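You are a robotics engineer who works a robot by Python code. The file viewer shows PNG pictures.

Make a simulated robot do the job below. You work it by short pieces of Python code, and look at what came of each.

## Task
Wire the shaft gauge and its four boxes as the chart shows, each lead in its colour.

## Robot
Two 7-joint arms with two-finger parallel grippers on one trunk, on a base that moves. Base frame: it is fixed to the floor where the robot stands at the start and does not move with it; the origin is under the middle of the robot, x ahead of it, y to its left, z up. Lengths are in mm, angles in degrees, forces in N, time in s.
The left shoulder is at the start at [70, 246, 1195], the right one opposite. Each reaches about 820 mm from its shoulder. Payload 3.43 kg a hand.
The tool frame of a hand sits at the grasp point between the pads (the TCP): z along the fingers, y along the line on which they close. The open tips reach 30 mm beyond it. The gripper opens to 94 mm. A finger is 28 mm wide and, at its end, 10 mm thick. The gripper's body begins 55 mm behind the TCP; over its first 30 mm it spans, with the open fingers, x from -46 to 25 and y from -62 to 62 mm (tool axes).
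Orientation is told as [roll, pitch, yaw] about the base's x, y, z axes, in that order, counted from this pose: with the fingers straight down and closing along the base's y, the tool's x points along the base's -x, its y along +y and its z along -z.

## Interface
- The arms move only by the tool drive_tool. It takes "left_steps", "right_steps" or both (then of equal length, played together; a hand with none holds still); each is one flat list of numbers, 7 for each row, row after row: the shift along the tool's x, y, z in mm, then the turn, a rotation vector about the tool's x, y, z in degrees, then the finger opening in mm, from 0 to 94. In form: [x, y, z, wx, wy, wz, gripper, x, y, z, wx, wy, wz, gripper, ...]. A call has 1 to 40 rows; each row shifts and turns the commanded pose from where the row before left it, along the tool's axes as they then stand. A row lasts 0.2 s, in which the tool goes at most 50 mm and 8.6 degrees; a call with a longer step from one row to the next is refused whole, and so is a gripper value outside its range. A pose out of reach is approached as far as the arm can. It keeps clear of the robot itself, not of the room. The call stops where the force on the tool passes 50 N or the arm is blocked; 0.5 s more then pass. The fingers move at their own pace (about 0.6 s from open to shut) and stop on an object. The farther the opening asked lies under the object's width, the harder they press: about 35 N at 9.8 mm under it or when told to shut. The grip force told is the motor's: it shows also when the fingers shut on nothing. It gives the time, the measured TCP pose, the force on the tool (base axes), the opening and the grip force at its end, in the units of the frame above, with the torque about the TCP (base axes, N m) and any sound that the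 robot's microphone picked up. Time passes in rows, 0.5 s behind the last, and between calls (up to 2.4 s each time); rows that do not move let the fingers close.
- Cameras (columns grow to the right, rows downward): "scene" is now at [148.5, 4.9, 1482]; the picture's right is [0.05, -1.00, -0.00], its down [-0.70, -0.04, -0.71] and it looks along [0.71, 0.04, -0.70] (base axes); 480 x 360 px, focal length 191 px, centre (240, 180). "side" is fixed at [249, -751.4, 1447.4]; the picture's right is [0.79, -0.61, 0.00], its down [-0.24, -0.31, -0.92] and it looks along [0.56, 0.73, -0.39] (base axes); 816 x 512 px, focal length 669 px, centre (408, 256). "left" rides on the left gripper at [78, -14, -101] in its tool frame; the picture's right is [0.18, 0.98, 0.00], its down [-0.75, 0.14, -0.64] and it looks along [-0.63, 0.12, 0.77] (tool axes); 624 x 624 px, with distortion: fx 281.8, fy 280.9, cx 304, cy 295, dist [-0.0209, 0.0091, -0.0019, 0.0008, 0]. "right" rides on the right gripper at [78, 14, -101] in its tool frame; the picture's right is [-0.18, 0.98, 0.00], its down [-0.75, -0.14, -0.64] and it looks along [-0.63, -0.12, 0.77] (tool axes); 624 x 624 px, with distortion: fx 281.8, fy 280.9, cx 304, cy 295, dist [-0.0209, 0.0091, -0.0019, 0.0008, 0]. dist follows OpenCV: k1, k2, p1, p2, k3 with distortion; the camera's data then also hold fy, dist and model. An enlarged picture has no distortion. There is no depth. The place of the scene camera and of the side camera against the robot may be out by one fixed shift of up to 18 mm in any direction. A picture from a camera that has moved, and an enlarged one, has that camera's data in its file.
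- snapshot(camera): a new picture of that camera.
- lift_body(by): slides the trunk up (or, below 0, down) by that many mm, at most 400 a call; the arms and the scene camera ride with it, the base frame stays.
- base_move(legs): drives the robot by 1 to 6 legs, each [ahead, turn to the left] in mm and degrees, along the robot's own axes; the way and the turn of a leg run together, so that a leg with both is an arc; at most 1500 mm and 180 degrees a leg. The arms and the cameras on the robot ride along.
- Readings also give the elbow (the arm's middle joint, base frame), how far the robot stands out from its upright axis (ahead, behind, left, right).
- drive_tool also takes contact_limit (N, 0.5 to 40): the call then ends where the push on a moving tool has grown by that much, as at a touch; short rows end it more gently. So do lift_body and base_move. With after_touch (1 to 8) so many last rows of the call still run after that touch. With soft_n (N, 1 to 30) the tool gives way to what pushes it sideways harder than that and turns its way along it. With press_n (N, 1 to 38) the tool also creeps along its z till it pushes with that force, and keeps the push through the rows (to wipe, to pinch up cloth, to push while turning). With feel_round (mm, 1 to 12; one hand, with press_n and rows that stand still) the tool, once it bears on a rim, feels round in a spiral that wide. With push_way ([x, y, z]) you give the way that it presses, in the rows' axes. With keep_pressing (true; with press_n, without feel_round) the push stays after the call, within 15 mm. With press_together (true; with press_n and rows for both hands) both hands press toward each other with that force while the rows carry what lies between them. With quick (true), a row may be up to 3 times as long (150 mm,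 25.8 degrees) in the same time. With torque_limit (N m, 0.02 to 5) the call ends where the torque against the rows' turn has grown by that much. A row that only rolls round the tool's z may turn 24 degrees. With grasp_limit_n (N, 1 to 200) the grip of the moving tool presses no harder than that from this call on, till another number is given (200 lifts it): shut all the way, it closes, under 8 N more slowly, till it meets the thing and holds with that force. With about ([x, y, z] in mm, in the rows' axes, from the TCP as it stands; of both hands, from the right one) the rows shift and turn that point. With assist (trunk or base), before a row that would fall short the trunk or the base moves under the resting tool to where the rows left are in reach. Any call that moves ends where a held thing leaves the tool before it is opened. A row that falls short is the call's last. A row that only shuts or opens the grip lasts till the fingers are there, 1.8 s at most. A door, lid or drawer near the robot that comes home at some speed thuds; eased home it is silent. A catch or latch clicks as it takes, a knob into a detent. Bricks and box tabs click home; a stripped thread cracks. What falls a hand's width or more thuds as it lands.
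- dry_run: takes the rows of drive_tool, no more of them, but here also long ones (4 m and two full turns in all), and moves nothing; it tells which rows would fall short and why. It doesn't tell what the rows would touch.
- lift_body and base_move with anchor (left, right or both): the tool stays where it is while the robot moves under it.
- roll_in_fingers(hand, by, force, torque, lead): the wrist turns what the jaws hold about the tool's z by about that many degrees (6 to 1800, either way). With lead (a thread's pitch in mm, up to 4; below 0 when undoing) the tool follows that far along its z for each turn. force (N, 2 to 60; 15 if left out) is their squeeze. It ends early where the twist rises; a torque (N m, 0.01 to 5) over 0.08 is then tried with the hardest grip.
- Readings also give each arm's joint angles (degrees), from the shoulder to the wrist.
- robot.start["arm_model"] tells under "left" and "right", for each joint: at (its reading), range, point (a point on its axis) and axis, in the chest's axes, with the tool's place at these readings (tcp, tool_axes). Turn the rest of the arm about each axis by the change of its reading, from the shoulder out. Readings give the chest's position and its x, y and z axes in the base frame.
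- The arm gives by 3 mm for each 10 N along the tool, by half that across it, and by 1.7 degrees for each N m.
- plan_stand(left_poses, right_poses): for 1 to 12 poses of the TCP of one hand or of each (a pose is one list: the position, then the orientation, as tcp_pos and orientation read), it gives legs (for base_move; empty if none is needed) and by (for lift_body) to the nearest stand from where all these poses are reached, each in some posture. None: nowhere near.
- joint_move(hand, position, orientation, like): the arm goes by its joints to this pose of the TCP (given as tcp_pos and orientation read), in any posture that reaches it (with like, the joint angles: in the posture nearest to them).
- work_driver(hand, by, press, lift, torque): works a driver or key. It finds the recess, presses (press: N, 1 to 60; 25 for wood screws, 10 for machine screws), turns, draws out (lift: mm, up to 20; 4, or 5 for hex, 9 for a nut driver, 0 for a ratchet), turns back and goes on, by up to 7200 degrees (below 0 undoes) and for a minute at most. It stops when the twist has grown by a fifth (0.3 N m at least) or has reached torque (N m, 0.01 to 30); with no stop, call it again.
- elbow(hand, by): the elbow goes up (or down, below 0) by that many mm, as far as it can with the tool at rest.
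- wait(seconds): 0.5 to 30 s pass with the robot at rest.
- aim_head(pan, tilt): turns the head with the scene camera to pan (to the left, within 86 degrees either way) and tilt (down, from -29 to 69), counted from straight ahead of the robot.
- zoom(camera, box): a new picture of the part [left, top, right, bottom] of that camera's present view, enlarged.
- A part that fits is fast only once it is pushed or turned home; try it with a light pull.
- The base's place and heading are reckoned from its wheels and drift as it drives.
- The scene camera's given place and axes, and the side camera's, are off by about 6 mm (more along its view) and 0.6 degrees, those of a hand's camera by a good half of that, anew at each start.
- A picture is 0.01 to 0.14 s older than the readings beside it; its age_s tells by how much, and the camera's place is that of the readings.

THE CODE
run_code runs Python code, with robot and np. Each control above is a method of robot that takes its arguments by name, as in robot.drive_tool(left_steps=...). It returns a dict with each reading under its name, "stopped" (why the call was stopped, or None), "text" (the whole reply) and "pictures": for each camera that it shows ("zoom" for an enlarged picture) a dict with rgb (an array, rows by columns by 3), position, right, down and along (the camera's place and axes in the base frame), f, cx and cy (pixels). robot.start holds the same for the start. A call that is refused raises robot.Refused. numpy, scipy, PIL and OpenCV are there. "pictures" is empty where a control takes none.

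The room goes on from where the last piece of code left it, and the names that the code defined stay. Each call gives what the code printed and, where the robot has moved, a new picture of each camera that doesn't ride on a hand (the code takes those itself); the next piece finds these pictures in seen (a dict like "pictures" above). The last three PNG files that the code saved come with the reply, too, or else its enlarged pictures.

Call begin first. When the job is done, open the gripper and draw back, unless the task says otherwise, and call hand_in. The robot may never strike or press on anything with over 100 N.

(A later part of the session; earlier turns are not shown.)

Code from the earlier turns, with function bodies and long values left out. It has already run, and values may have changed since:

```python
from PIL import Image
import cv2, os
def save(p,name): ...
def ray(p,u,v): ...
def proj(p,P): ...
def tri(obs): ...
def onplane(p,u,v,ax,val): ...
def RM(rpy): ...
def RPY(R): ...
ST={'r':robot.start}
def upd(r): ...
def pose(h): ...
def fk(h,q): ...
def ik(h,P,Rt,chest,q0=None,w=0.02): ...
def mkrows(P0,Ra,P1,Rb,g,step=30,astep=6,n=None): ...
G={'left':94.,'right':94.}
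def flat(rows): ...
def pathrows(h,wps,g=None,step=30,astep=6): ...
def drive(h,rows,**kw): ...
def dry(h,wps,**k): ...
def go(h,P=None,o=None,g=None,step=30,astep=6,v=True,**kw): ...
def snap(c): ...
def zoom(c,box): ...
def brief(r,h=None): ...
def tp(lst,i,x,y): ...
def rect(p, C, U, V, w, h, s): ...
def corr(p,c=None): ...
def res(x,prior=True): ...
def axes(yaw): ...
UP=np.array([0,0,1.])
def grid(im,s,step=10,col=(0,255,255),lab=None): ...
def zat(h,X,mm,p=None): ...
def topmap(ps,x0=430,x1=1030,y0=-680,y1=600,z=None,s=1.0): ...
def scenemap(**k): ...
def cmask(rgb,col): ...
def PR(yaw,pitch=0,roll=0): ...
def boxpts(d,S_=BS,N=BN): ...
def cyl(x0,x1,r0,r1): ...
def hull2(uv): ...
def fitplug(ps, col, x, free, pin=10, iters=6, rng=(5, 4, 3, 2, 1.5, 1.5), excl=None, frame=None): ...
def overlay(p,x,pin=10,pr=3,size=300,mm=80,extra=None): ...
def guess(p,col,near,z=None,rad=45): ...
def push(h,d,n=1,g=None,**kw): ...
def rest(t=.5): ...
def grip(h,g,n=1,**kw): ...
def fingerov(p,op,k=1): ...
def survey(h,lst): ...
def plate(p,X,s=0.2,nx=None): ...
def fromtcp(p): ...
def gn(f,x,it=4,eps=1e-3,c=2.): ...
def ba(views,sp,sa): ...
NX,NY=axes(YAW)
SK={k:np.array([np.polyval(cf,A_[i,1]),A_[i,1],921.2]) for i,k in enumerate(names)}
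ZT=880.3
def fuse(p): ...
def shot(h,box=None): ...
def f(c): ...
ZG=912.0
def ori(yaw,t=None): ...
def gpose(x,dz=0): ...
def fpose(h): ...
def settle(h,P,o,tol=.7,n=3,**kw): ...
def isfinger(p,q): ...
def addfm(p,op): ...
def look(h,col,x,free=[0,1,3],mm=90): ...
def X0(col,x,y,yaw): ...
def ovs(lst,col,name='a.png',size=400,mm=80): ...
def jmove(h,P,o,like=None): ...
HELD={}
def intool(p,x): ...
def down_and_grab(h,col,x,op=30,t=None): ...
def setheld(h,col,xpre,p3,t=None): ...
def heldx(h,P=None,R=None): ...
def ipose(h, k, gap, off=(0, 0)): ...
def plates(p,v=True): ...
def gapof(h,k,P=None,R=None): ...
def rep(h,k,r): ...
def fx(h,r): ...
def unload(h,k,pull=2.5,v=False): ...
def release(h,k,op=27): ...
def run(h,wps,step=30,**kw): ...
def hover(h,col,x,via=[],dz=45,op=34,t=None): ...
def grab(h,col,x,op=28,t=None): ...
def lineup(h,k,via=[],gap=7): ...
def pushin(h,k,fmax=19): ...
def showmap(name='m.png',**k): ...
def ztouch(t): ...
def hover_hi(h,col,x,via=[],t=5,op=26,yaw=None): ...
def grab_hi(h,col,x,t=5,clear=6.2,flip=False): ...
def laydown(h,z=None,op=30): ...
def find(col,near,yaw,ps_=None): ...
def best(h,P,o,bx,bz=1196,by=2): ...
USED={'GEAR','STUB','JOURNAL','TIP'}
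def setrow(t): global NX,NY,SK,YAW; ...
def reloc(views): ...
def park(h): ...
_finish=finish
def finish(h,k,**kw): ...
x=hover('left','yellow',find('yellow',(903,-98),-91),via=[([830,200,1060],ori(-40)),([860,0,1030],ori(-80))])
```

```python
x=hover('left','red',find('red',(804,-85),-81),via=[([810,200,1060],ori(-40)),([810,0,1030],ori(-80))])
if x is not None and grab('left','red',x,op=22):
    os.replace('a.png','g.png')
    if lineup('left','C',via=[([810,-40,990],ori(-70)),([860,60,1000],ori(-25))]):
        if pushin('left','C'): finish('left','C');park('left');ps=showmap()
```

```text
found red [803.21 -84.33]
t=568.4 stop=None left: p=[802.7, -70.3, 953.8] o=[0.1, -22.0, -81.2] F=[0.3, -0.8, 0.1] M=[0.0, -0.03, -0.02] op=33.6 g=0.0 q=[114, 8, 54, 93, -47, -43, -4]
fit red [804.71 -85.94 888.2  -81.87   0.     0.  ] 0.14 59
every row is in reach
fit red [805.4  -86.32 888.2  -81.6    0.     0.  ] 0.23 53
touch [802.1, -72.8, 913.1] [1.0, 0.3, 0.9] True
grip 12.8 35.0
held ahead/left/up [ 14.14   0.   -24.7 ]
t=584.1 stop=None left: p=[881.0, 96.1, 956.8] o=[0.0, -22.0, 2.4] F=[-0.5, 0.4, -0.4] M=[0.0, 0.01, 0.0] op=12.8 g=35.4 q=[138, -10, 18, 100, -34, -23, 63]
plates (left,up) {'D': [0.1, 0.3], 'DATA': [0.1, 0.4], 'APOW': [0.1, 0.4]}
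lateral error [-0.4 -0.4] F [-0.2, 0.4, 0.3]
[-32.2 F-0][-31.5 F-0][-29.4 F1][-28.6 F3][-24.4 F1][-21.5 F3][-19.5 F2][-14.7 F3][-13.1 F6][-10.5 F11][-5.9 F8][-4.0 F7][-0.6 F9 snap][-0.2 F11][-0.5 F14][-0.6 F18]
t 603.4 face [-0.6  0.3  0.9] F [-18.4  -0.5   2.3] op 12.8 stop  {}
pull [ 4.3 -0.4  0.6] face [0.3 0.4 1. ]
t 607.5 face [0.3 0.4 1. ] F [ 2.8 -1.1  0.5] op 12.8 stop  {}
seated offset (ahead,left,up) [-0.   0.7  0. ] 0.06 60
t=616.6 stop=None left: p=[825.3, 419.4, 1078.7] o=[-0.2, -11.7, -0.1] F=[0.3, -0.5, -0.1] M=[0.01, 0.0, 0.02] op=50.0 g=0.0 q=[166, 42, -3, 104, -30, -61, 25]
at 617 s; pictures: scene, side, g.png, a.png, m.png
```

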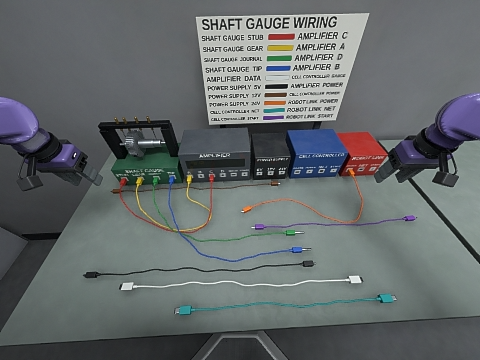

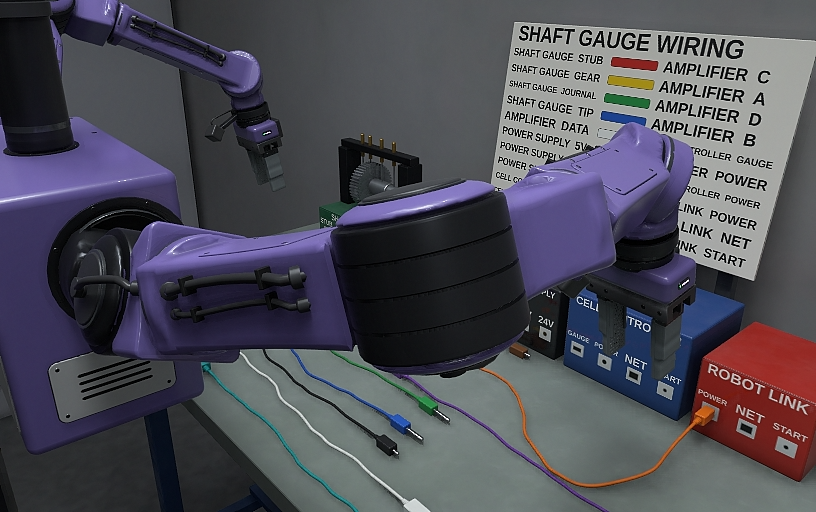

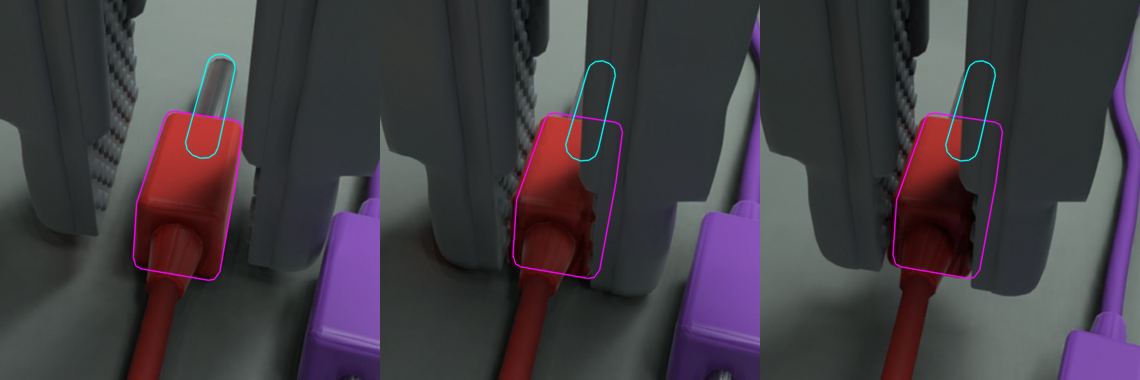

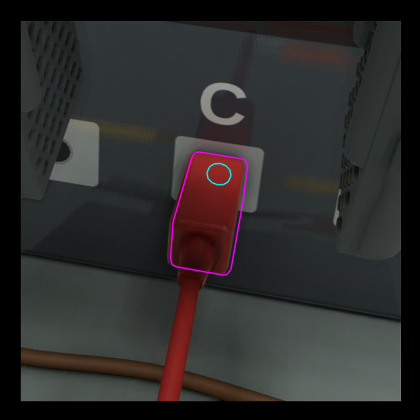

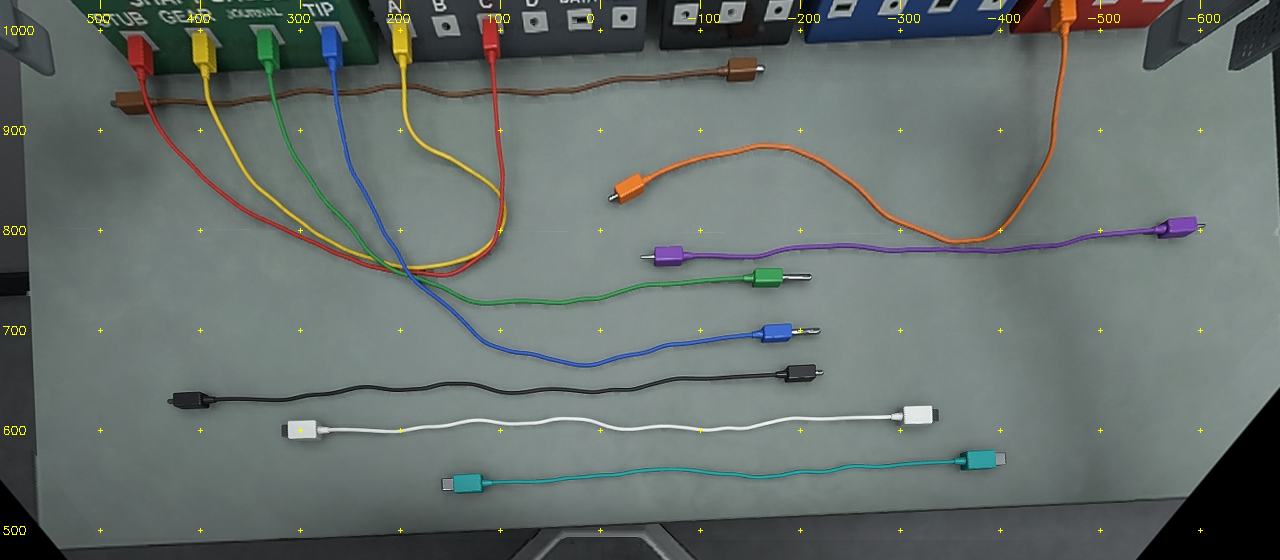

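```python
x=hover('left','green',find('green',(750,-166),-90),via=[([810,200,1060],ori(-40)),([770,-30,1030],ori(-80))])
if x is not None and grab('left','green',x,op=26):
    os.replace('a.png','g.png')
    if lineup('left','D',via=[([765,-110,1000],ori(-70)),([850,20,1010],ori(-25))]):
        if pushin('left','D'): finish('left','D');park('left');ps=showmap()
```

```text
found green [ 750.96 -166.24]
t=621.8 stop=None left: p=[752.6, -151.5, 955.0] o=[0.0, -21.6, -90.0] F=[0.0, 0.2, 0.1] M=[0.02, 0.02, 0.0] op=33.6 g=0.1 q=[115, -6, 55, 88, -39, -42, -9]
fit green [ 752.2  -166.52  888.2   -88.78    0.      0.  ] 0.21 59
every row is in reach
fit green [ 752.35 -167.08  888.2   -88.73    0.      0.  ] 0.13 53
touch [751.7, -153.6, 916.2] [0.5, -0.5, 1.3] True
touched high
at 630 s; pictures: scene, side, a.png
```

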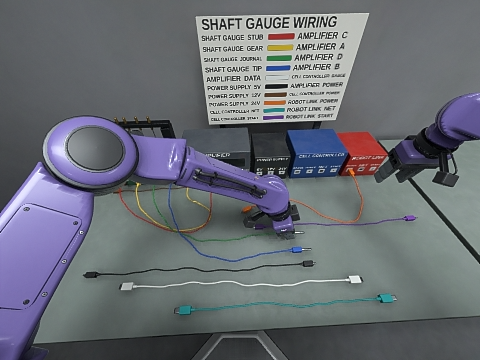

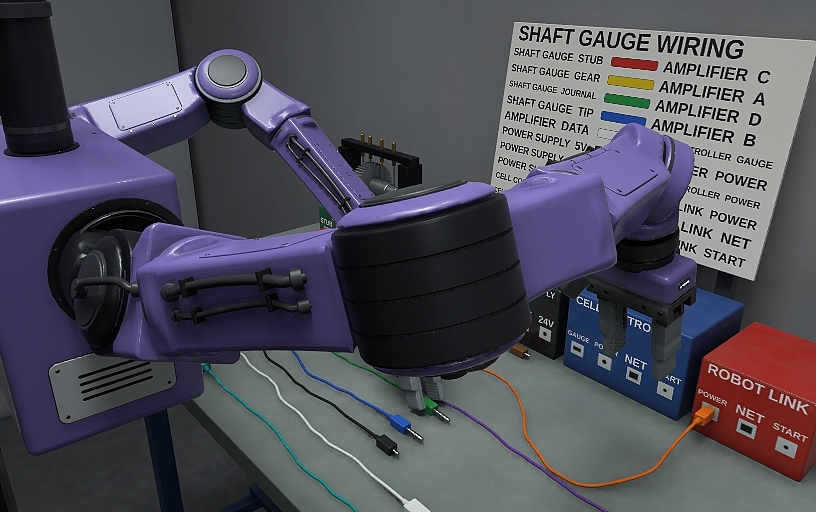

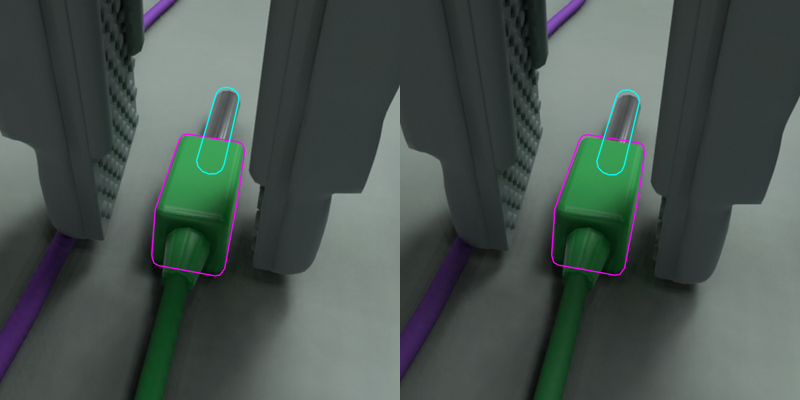

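```python
def regrab(h,col,x,op=16):
    push(h,UP*2);grip(h,op,2);rest();x2,p2=look(h,col,x)
    r=push(h,[0,0,-10],10,contact_limit=3.5);zt=r[h+'_tcp_pos'][2];print('touch',r[h+'_tcp_pos'],r[h+'_contact_force'],bool(r['stopped']))
    if zt>ZG+2.6: print('touched high');ovs([(x2,p2),(x2,zat(h,x2[:3],90))],col);return False
    push(h,[0,0,.6]);r=grip(h,0,2);r=rest();print('grip',r[h+'_opening'],r[h+'_grasp_force'])
    p3=zat(h,x2[:3],90);xh=setheld(h,col,x2,p3)
    r=push(h,[0,0,25],3,contact_limit=6);rest();p4=zat(h,heldx(h)[:3],90)
    ovs([(x2,p2),(xh,p3),(heldx(h,p4['P'],p4['R']),p4)],col,size=380,mm=64);return True
print(regrab('left','green',x))
```

```text
fit green [ 756.46 -168.36  888.2   -80.02    0.      0.  ] 0.37 12
touch [753.5, -152.7, 913.6] [0.0, 0.4, 0.4] True
grip 12.7 35.2
held ahead/left/up [ 15.72  -0.   -24.7 ]
True
at 638 s; pictures: scene, side, a.png
```

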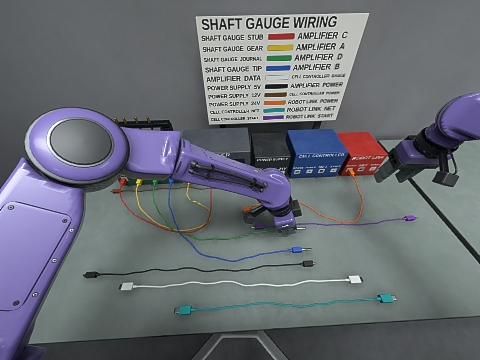

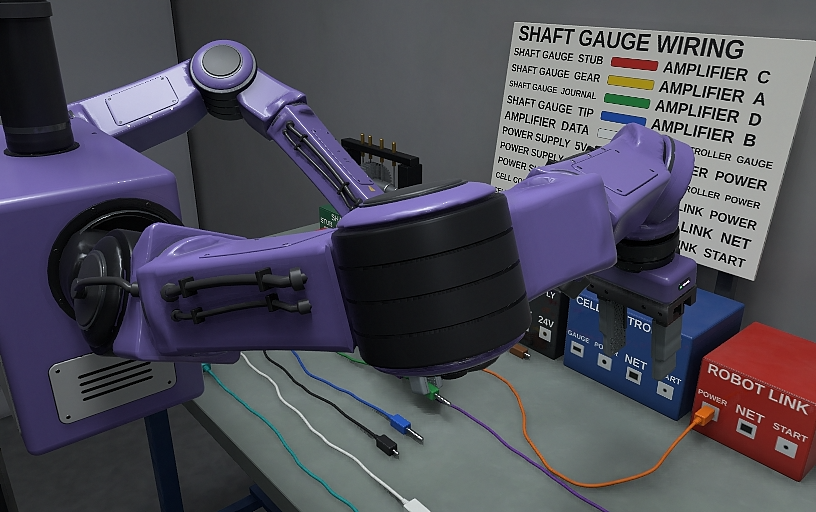

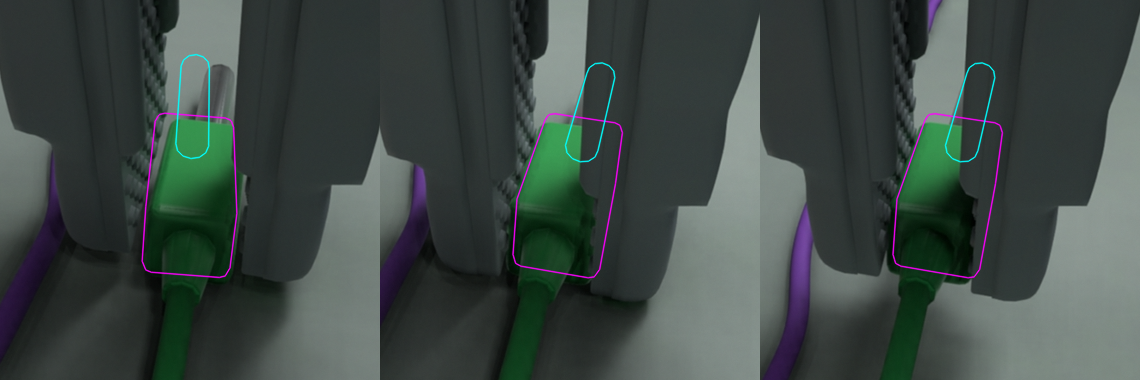

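```python
def shiftheld(h,a=0,l=0,u=0):
    col,t,Rr=HELD[h];HELD[h]=(col,t+Rr@[a,l,u],Rr)
shiftheld('left',-2.5)
if lineup('left','D',via=[([765,-110,1000],ori(-70)),([850,20,1010],ori(-25))]):
    if pushin('left','D'): finish('left','D');park('left');ps=showmap()
```

```text
t=642.2 stop=None left: p=[882.1, 57.0, 958.5] o=[-0.1, -22.8, 2.1] F=[0.0, 0.7, -0.6] M=[-0.03, -0.03, -0.02] op=12.7 g=35.1 q=[138, -17, 19, 96, -26, -24, 61]
plates (left,up) {'B': [-0.0, 0.5], 'DATA': [-0.3, 0.5], 'APOW': [-0.2, 0.5], '5V': [-0.1, 0.5]}
lateral error [-0.1 -0. ] F [0.9, -0.1, 0.2]
[-32.1 F-1][-31.2 F-0][-29.7 F1][-26.1 F1][-25.6 F2][-21.9 F1][-17.3 F3][-14.2 F4][-13.0 F7][-7.9 F9][-5.2 F8][-3.4 F9 snap][-2.5 F9][-2.4 F11][-2.4 F15]
t 660.7 face [-2.4 -0.9  2.1] F [-15.2   0.4   3.2] op 12.6 stop  {}
pull [ 3.8 -0.4  0.6] face [-2.4 -0.9  1.8]
t 663.7 face [-2.4 -1.   1.9] F [-1.5 -0.7  0.4] op 12.6 stop  {}
seated offset (ahead,left,up) [-0.3  1.1  0. ] 0.14 61
t=673.1 stop=None left: p=[825.0, 423.0, 1076.1] o=[-0.2, -11.6, -0.1] F=[-0.2, -0.7, 0.5] M=[0.03, -0.01, 0.0] op=49.7 g=0.1 q=[165, 39, -5, 103, -27, -58, 21]
at 673 s; pictures: scene, side, a.png, m.png
```

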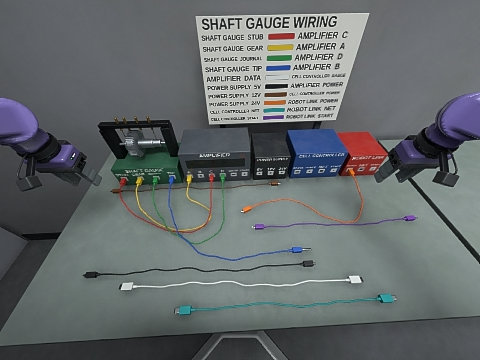

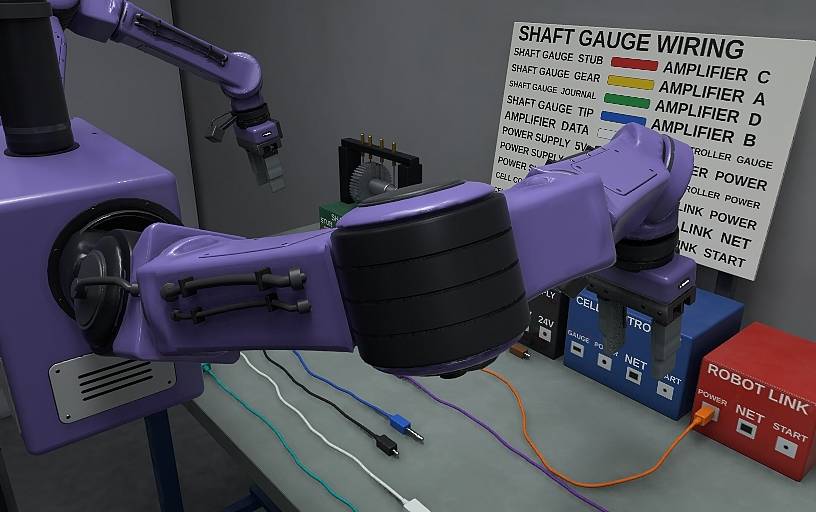

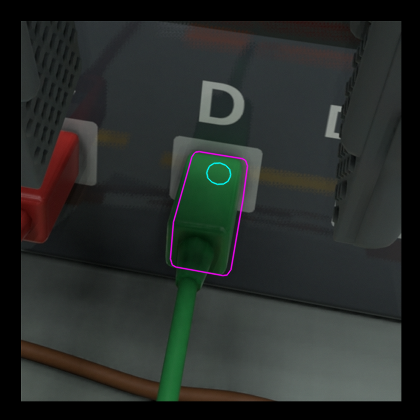

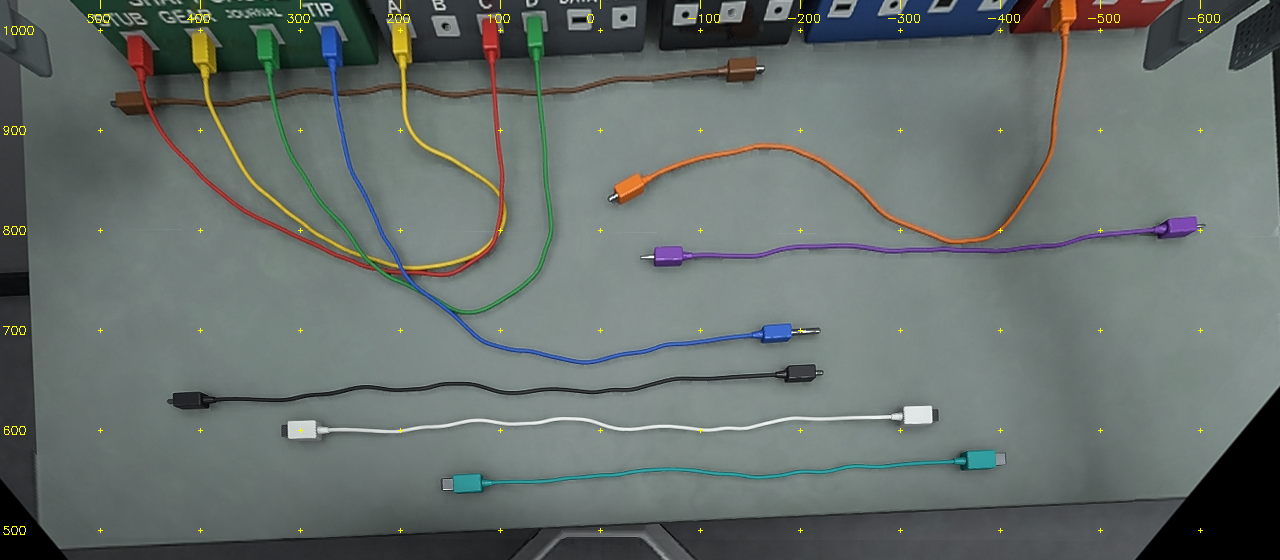

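```python
x=hover('left','blue',find('blue',(696,-175),-87),via=[([810,200,1060],ori(-40)),([730,-40,1030],ori(-80))])
if x is not None and grab('left','blue',x,op=26):
    os.replace('a.png','g.png')
    if lineup('left','B',via=[([720,-110,1000],ori(-70)),([830,70,1020],ori(-25)),([865,135,1000],ori(0))]):
        if pushin('left','B'): finish('left','B');park('left');ps=showmap()
```

```text
found blue [ 695.45 -174.84]
t=678.5 stop=None left: p=[695.4, -162.5, 959.8] o=[-0.1, -21.9, -86.8] F=[-0.3, -0.6, 0.3] M=[-0.01, -0.02, -0.02] op=33.8 g=0.1 q=[125, -11, 54, 98, -40, -33, 1]
fit blue [ 696.89 -176.33  888.2   -86.2     0.      0.  ] 0.06 59
every row is in reach
fit blue [ 697.33 -175.82  888.2   -85.71    0.      0.  ] 0.15 53
touch [695.9, -163.1, 913.2] [0.5, 0.6, 0.0] True
grip 12.7 34.6
held ahead/left/up [ 14.68   0.   -24.7 ]
t=696.6 stop=None left: p=[877.3, 138.5, 956.4] o=[-0.4, -21.5, 2.4] F=[0.0, 0.1, -0.6] M=[0.04, -0.03, 0.01] op=12.7 g=35.2 q=[140, -10, 11, 104, -19, -17, 44]
plates (left,up) {'DATA': [-0.5, -0.2], 'APOW': [0.2, -0.8]}
lateral error [0.5 0.7] F [-0.4, 0.4, -0.2]
[-33.8 F-0][-31.9 F-0][-29.2 F-0][-27.5 F1][-25.0 F1][-20.9 F1][-18.7 F3][-13.8 F2][-10.8 F6][-10.1 F10][-4.8 F9][-2.8 F7][-1.3 F8 snap][-0.0 F9][0.0 F15][0.1 F18]
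t 715.6 face [ 0.1 -0.5 -1.1] F [-17.5  -0.    0.5] op 12.7 stop  {}
pull [2.1 0.1 0.5] face [-0.  -0.6 -1.3]
t 719.2 face [-0.1 -0.5 -1.3] F [ 3.4 -1.3  1.8] op 12.7 stop  {}
seated offset (ahead,left,up) [0.  0.2 0. ] 0.11 60
t=727.7 stop=None left: p=[825.7, 418.9, 1080.2] o=[0.2, -11.8, 0.0] F=[0.0, 0.1, 0.5] M=[-0.05, 0.0, -0.02] op=49.8 g=0.1 q=[164, 32, -8, 104, -20, -55, 16]
at 728 s; pictures: scene, side, g.png, a.png, m.png
```

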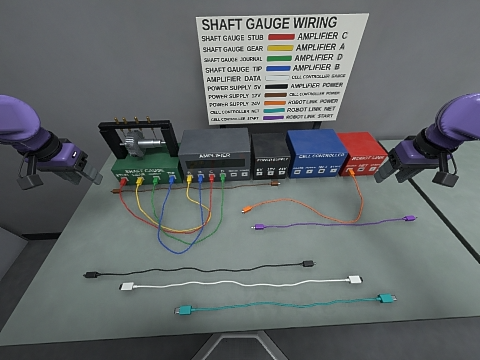

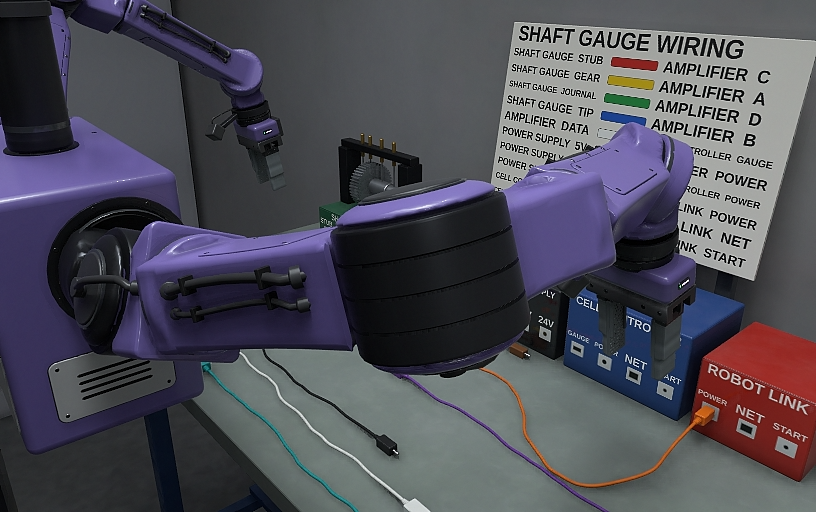

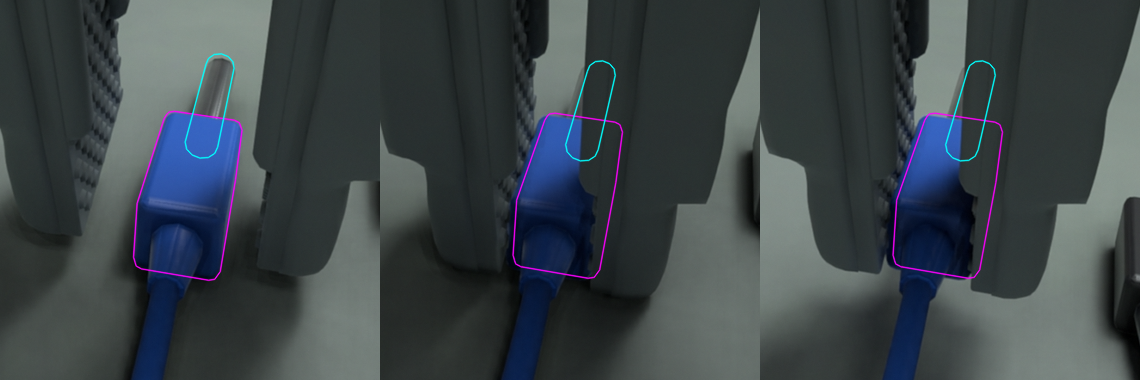

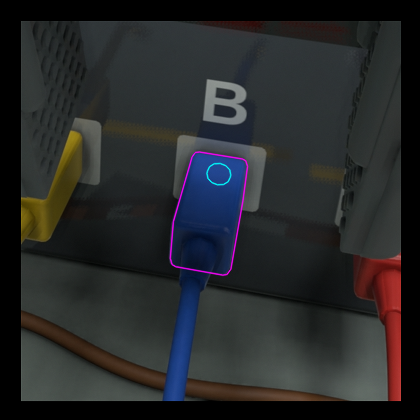

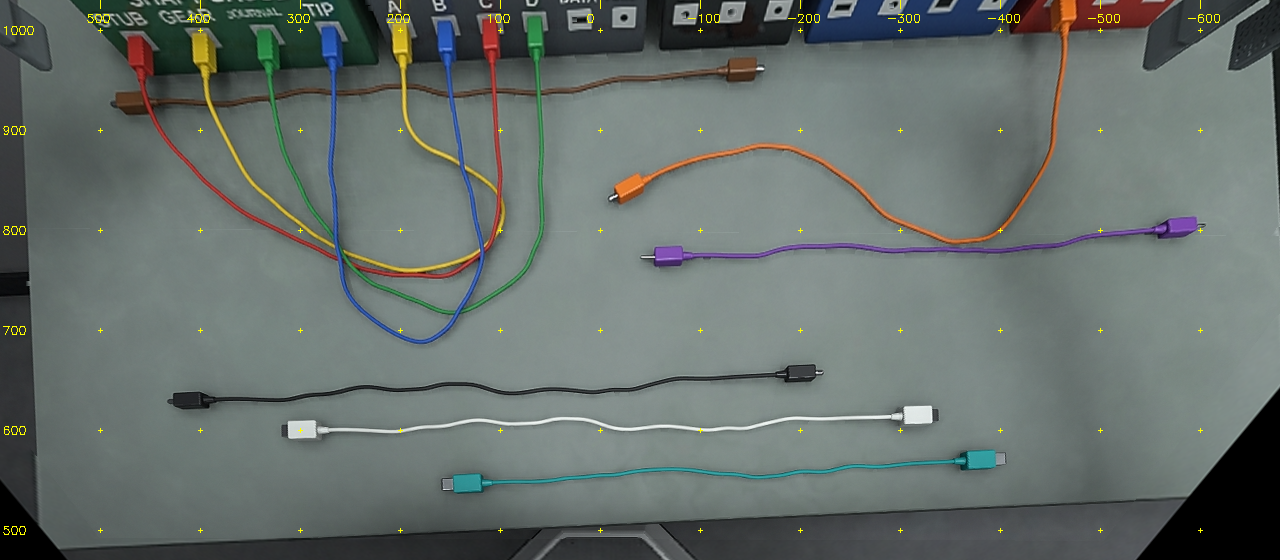

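```python
x=X0('brown',957.5,-141.5,-87)
def rollpose(x,phi,up=0):
    o=[phi,-3,x[3]];R=RM(o);tip=np.r_[x[:2]+axes(x[3])[1][:2]*.5,ZT+6.3]
    return tip-R[:,2]*(30+up),o
G['right']=21
P,o=rollpose(x,17,35)
r=run('right',[([850,-220,1050],[10,-5,-50]),(rollpose(x,17,110)[0],o)])
if r is not None:
    go('right',P,o,step=12,contact_limit=5);rest();x,p=look('right','brown',x,mm=130)
    Image.fromarray(overlay(p,x,9.5,size=420,mm=130)).save('a.png');save(shot('right'),'b.png')
    print('gap to face',(SK['12V']-x[:3])@NX)
```

```text
t=731.5 stop=None right: p=[916.7, -138.0, 1020.4] o=[17.0, -2.9, -87.3] F=[-0.2, 0.8, -0.6] M=[0.03, 0.01, -0.01] op=21.0 g=0.0 q=[135, 9, 27, 91, -35, -49, 145]
t=735.0 stop=None right: p=[939.4, -139.4, 948.5] o=[16.8, -2.9, -86.6] F=[0.7, 0.0, -0.3] M=[0.0, -0.01, 0.0] op=21.0 g=0.0 q=[124, 6, 25, 84, -39, -42, 143]
fit brown [ 957.51 -143.09  888.2   -85.76    0.      0.  ] 0.18 45
gap to face 26.939872094037554
at 736 s; pictures: scene, side, a.png, b.png
```

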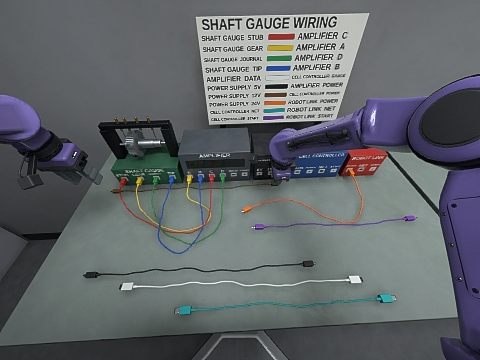

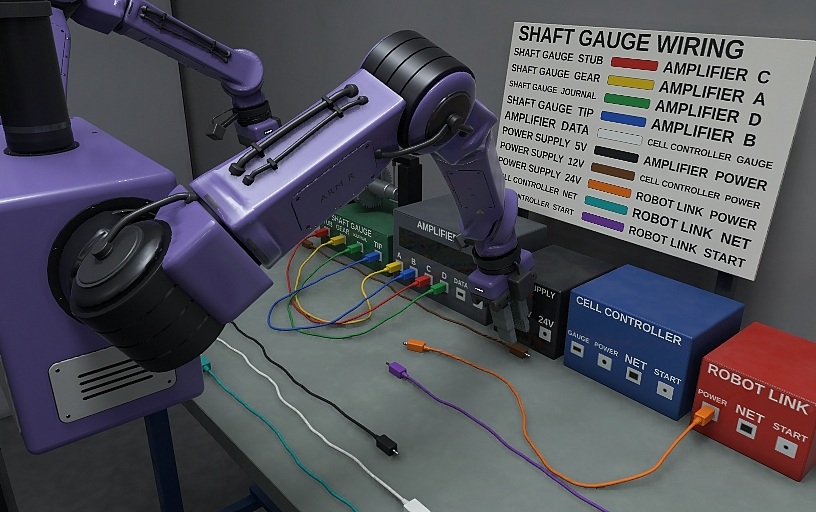

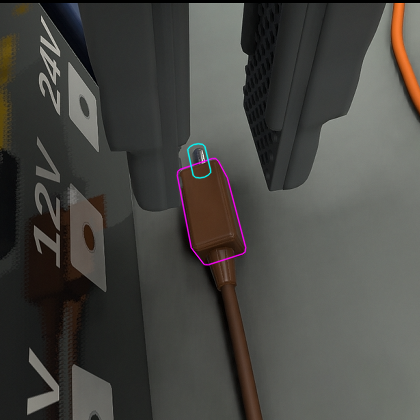

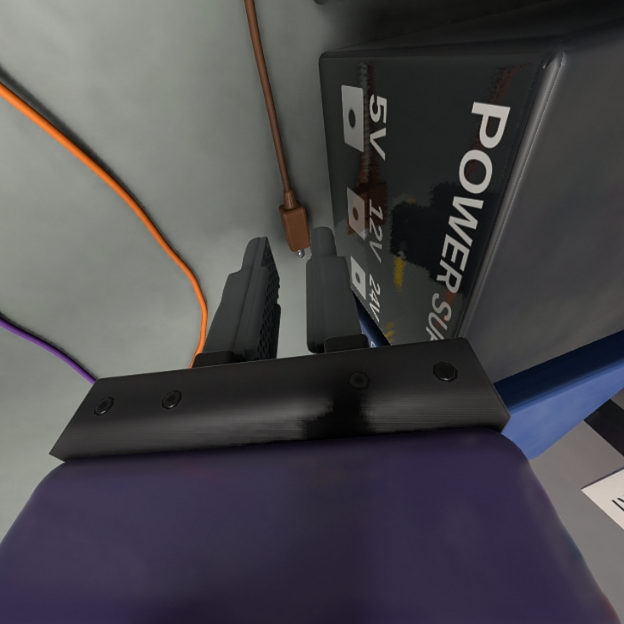

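```python
P,o=rollpose(x,17,16);go('right',P,o,step=5,contact_limit=3,v=False);settle('right',P,o,contact_limit=3)
P,o=rollpose(x,17,0);r=go('right',P,o,step=2,contact_limit=2.5)
rest();p1=zat('right',x[:3],90)
ok=pose('right')[0][2]<P[2]+2.5
if ok:
    grip('right',15);grip('right',0,2);r=rest();brief(r,'right')
    push('right',-pose('right')[1][:,2]*10-NX*6,3,contact_limit=5);rest()
p2=zat('right',x[:3],90)
ovs([(x,p1),(x,p2)],'brown')
```

```text
t=742.4 stop=None right: p=[948.2, -142.6, 914.9] o=[17.4, -3.3, -85.8] F=[-0.2, -0.7, -0.3] M=[0.03, -0.01, -0.02] op=21.0 g=0.1 q=[118, 6, 24, 80, -43, -40, 142]
t=744.8 stop=None right: p=[948.9, -143.1, 916.5] o=[17.3, -2.9, -86.0] F=[-0.9, 0.9, 2.2] M=[0.06, 0.0, -0.02] op=13.3 g=34.8 q=[118, 6, 24, 80, -42, -40, 142]
 extra {'left_mean force': [0.38, -0.04, -0.15], 'right_mean force': [-0.81, 0.72, 2.23]}
at 747 s; pictures: scene, side, a.png
```

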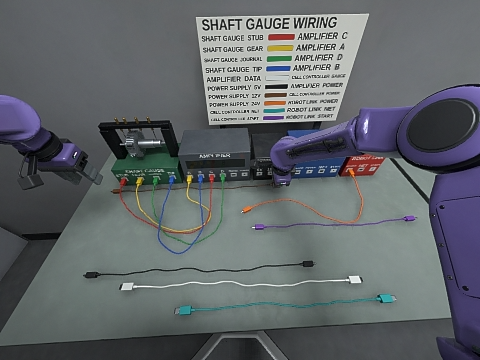

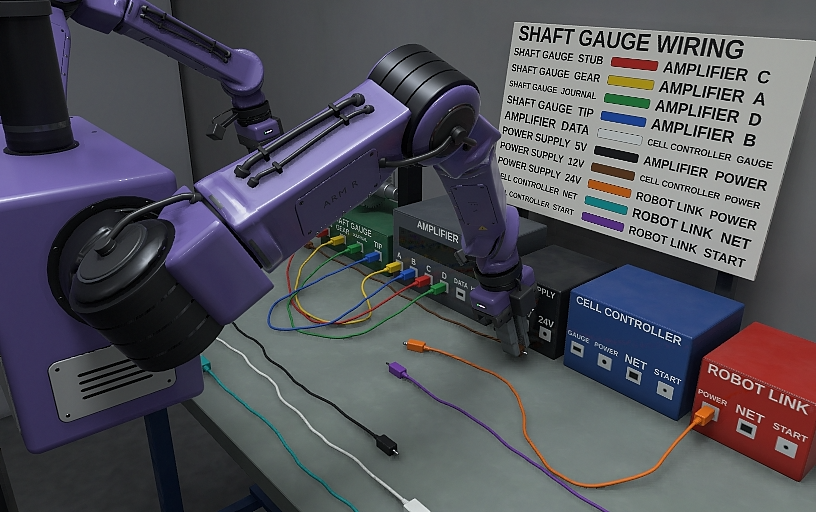

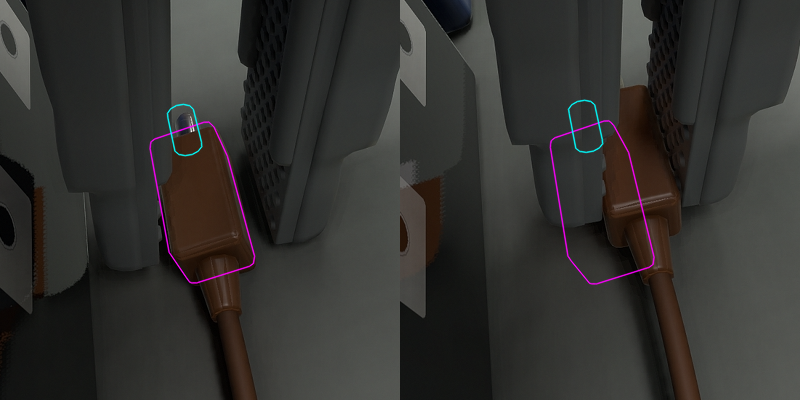

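```python
go('right',[922,-170,935],[17,-3,-86],step=10,contact_limit=5,v=False)
go('right',[918,-215,935],[0,-3,-87],step=10,astep=4,contact_limit=5,v=False)
r=go('right',[922,-305,932],[0,-3,-87],step=12,contact_limit=4)
if not r['stopped']:
    laydown('right',z=917);P,R=pose('right')
    x=hover('right','brown',X0('brown',P[0],P[1]-2,-87));ps=showmap()
```

```text
t=754.8 stop=None right: p=[920.1, -305.7, 929.5] o=[0.1, -3.2, -87.1] F=[0.2, 0.6, 0.4] M=[0.0, -0.03, 0.0] op=13.1 g=34.6 q=[118, 26, 24, 74, -28, -65, 124]
laid [921.2, -304.5, 919.3] True
t=761.2 stop=None right: p=[917.7, -291.1, 957.9] o=[0.0, -21.9, -87.1] F=[-0.2, 0.5, 0.4] M=[-0.02, -0.01, 0.02] op=33.9 g=0.0 q=[123, 12, 18, 77, -33, -70, 139]
fit brown [ 919.22 -304.57  888.2   -89.91    0.      0.  ] 0.53 58
every row is in reach
at 762 s; pictures: scene, side, a.png, m.png
```

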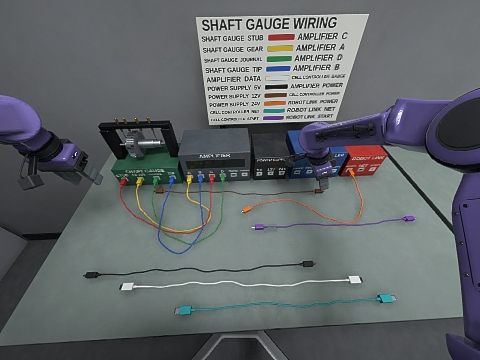

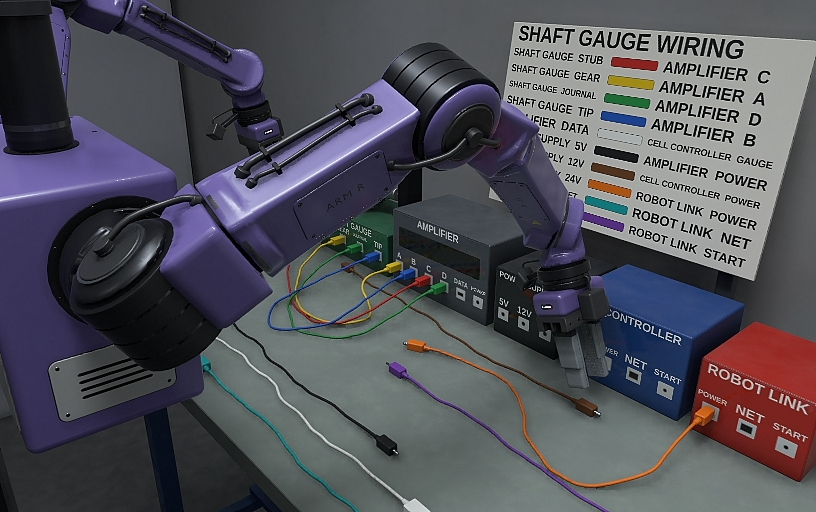

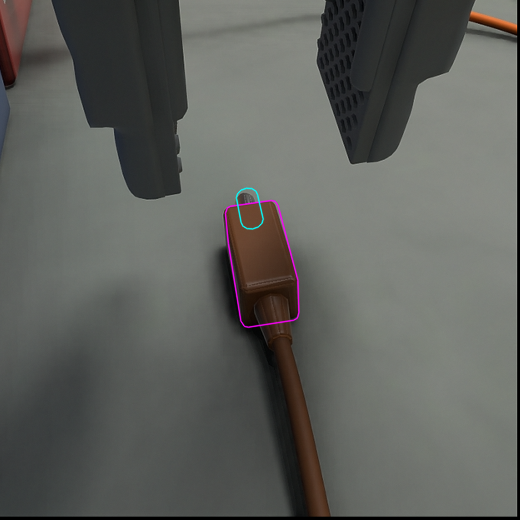

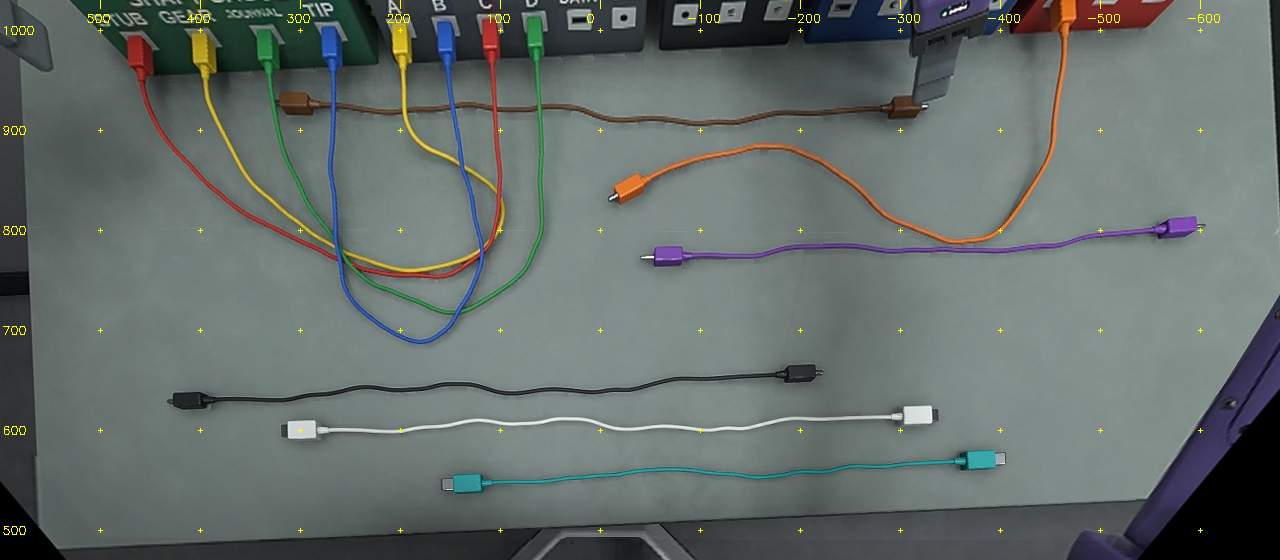

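```python
x[3]=-87
if grab('right','brown',x):
    os.replace('a.png','g.png')
    r=run('right',[([920,-360,975],ori(-87)),([915,-630,970],ori(-87))],step=12,contact_limit=4)
    ps=showmap()
```

```text
fit brown [ 920.78 -304.15  888.2   -89.52    0.      0.  ] 0.31 53
fit brown [ 921.39 -304.19  888.2   -89.33    0.      0.  ] 0.42 53
touch [921.6, -290.5, 914.0] [-0.7, -0.1, 1.0] True
grip 12.8 35.0
held ahead/left/up [ 13.62   0.   -24.7 ]
t=790.0 stop=None right: p=[913.7, -631.2, 968.2] o=[0.4, -21.8, -87.2] F=[-0.4, -0.4, -0.5] M=[0.0, -0.02, 0.02] op=12.8 g=35.2 q=[109, 40, 15, 40, -31, -71, 94]
at 790 s; pictures: scene, side, g.png, m.png
```

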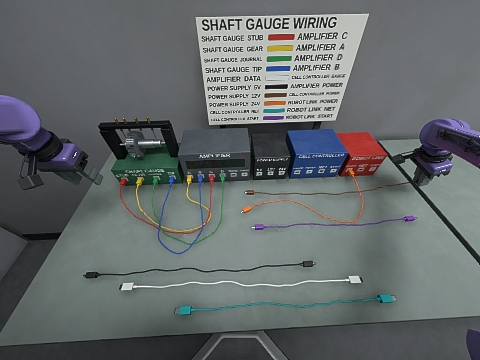

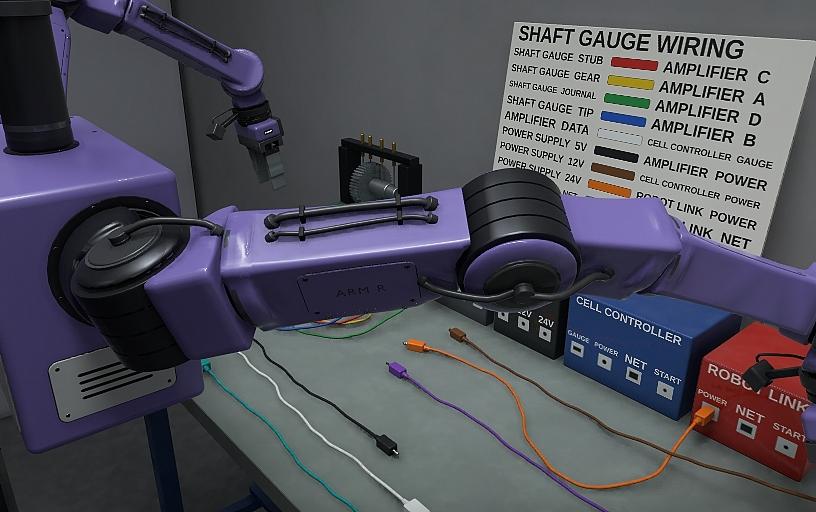

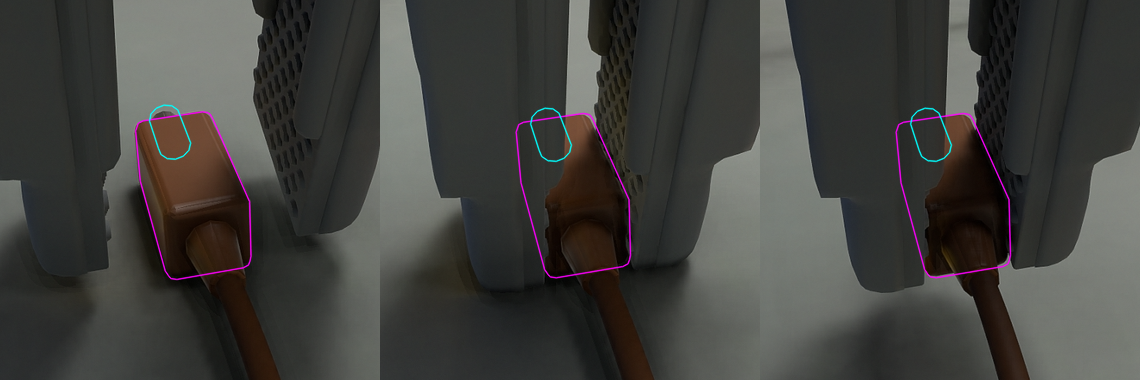

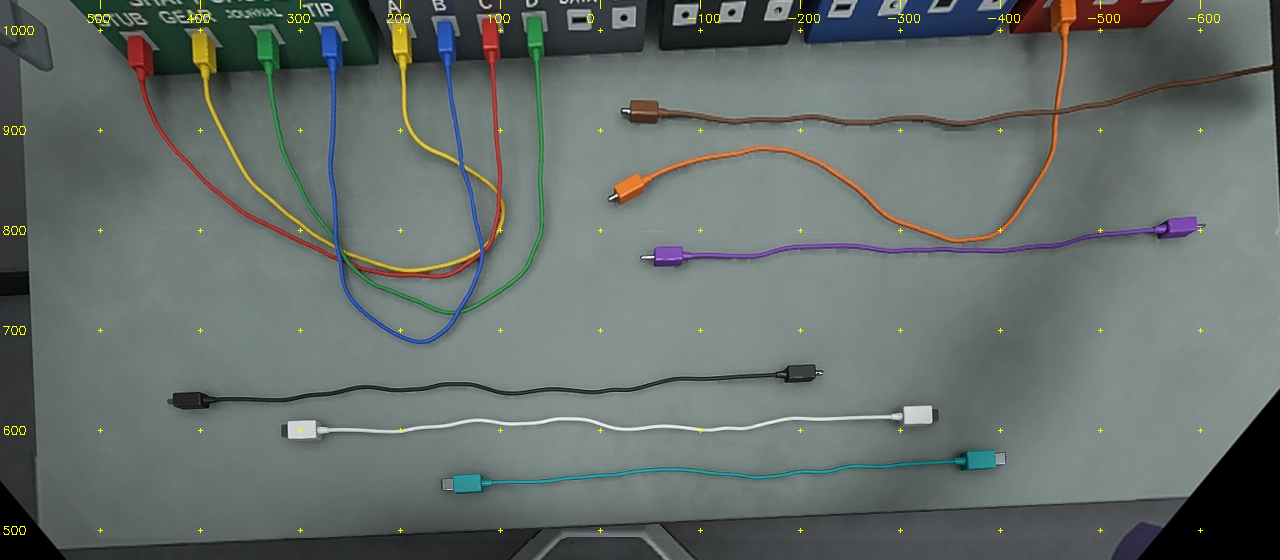

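```python
if lineup('right','CPOW',via=[([790,-580,1030],ori(-75)),([760,-420,1040],ori(-35)),([800,-300,1010],ori(0))]):
    if pushin('right','CPOW'): finish('right','CPOW');park('right');ps=showmap()
```

```text
t=796.0 stop=None right: p=[918.5, -278.9, 958.2] o=[0.2, -22.3, 2.5] F=[-0.1, 0.5, 0.1] M=[-0.01, -0.03, -0.02] op=12.8 g=34.7 q=[134, 24, 13, 98, -50, -27, 41]
plates (left,up) {'12V': [0.7, 0.8], '24V': [0.6, 0.7], 'GAUGE': [0.6, 0.7], 'CSTART': [0.6, 0.6], 'RNET': [1.0, 0.9]}
lateral error [-0.4 -0.8] F [-0.2, -0.4, 0.5]
[-13.6 F1][-10.8 F-0][-8.8 F-0][-7.0 F3][-5.2 F3][-6.3 F5][-5.6 F8][-5.0 F10][-0.4 F8 snap][0.6 F9][0.7 F14][0.7 F18]
t 812.8 face [ 0.7 -0.4  0.2] F [-18.2  -0.9   2.2] op 12.8 stop  {}
pull [ 2.3 -0.4  2.7] face [ 0.7 -0.4  0.1]
t 816.7 face [ 0.7 -0.4  0.2] F [ 0.3 -0.1  2.7] op 12.8 stop  {}
seated offset (ahead,left,up) [ 1.2 -0.2  0. ] 0.48 54
t=824.6 stop=None right: p=[827.0, -419.2, 1079.6] o=[-0.2, -12.1, 0.2] F=[0.1, -0.4, 0.5] M=[-0.02, 0.02, 0.01] op=49.5 g=0.0 q=[166, 43, -2, 103, -32, -62, 26]
at 825 s; pictures: scene, side, a.png, m.png
```

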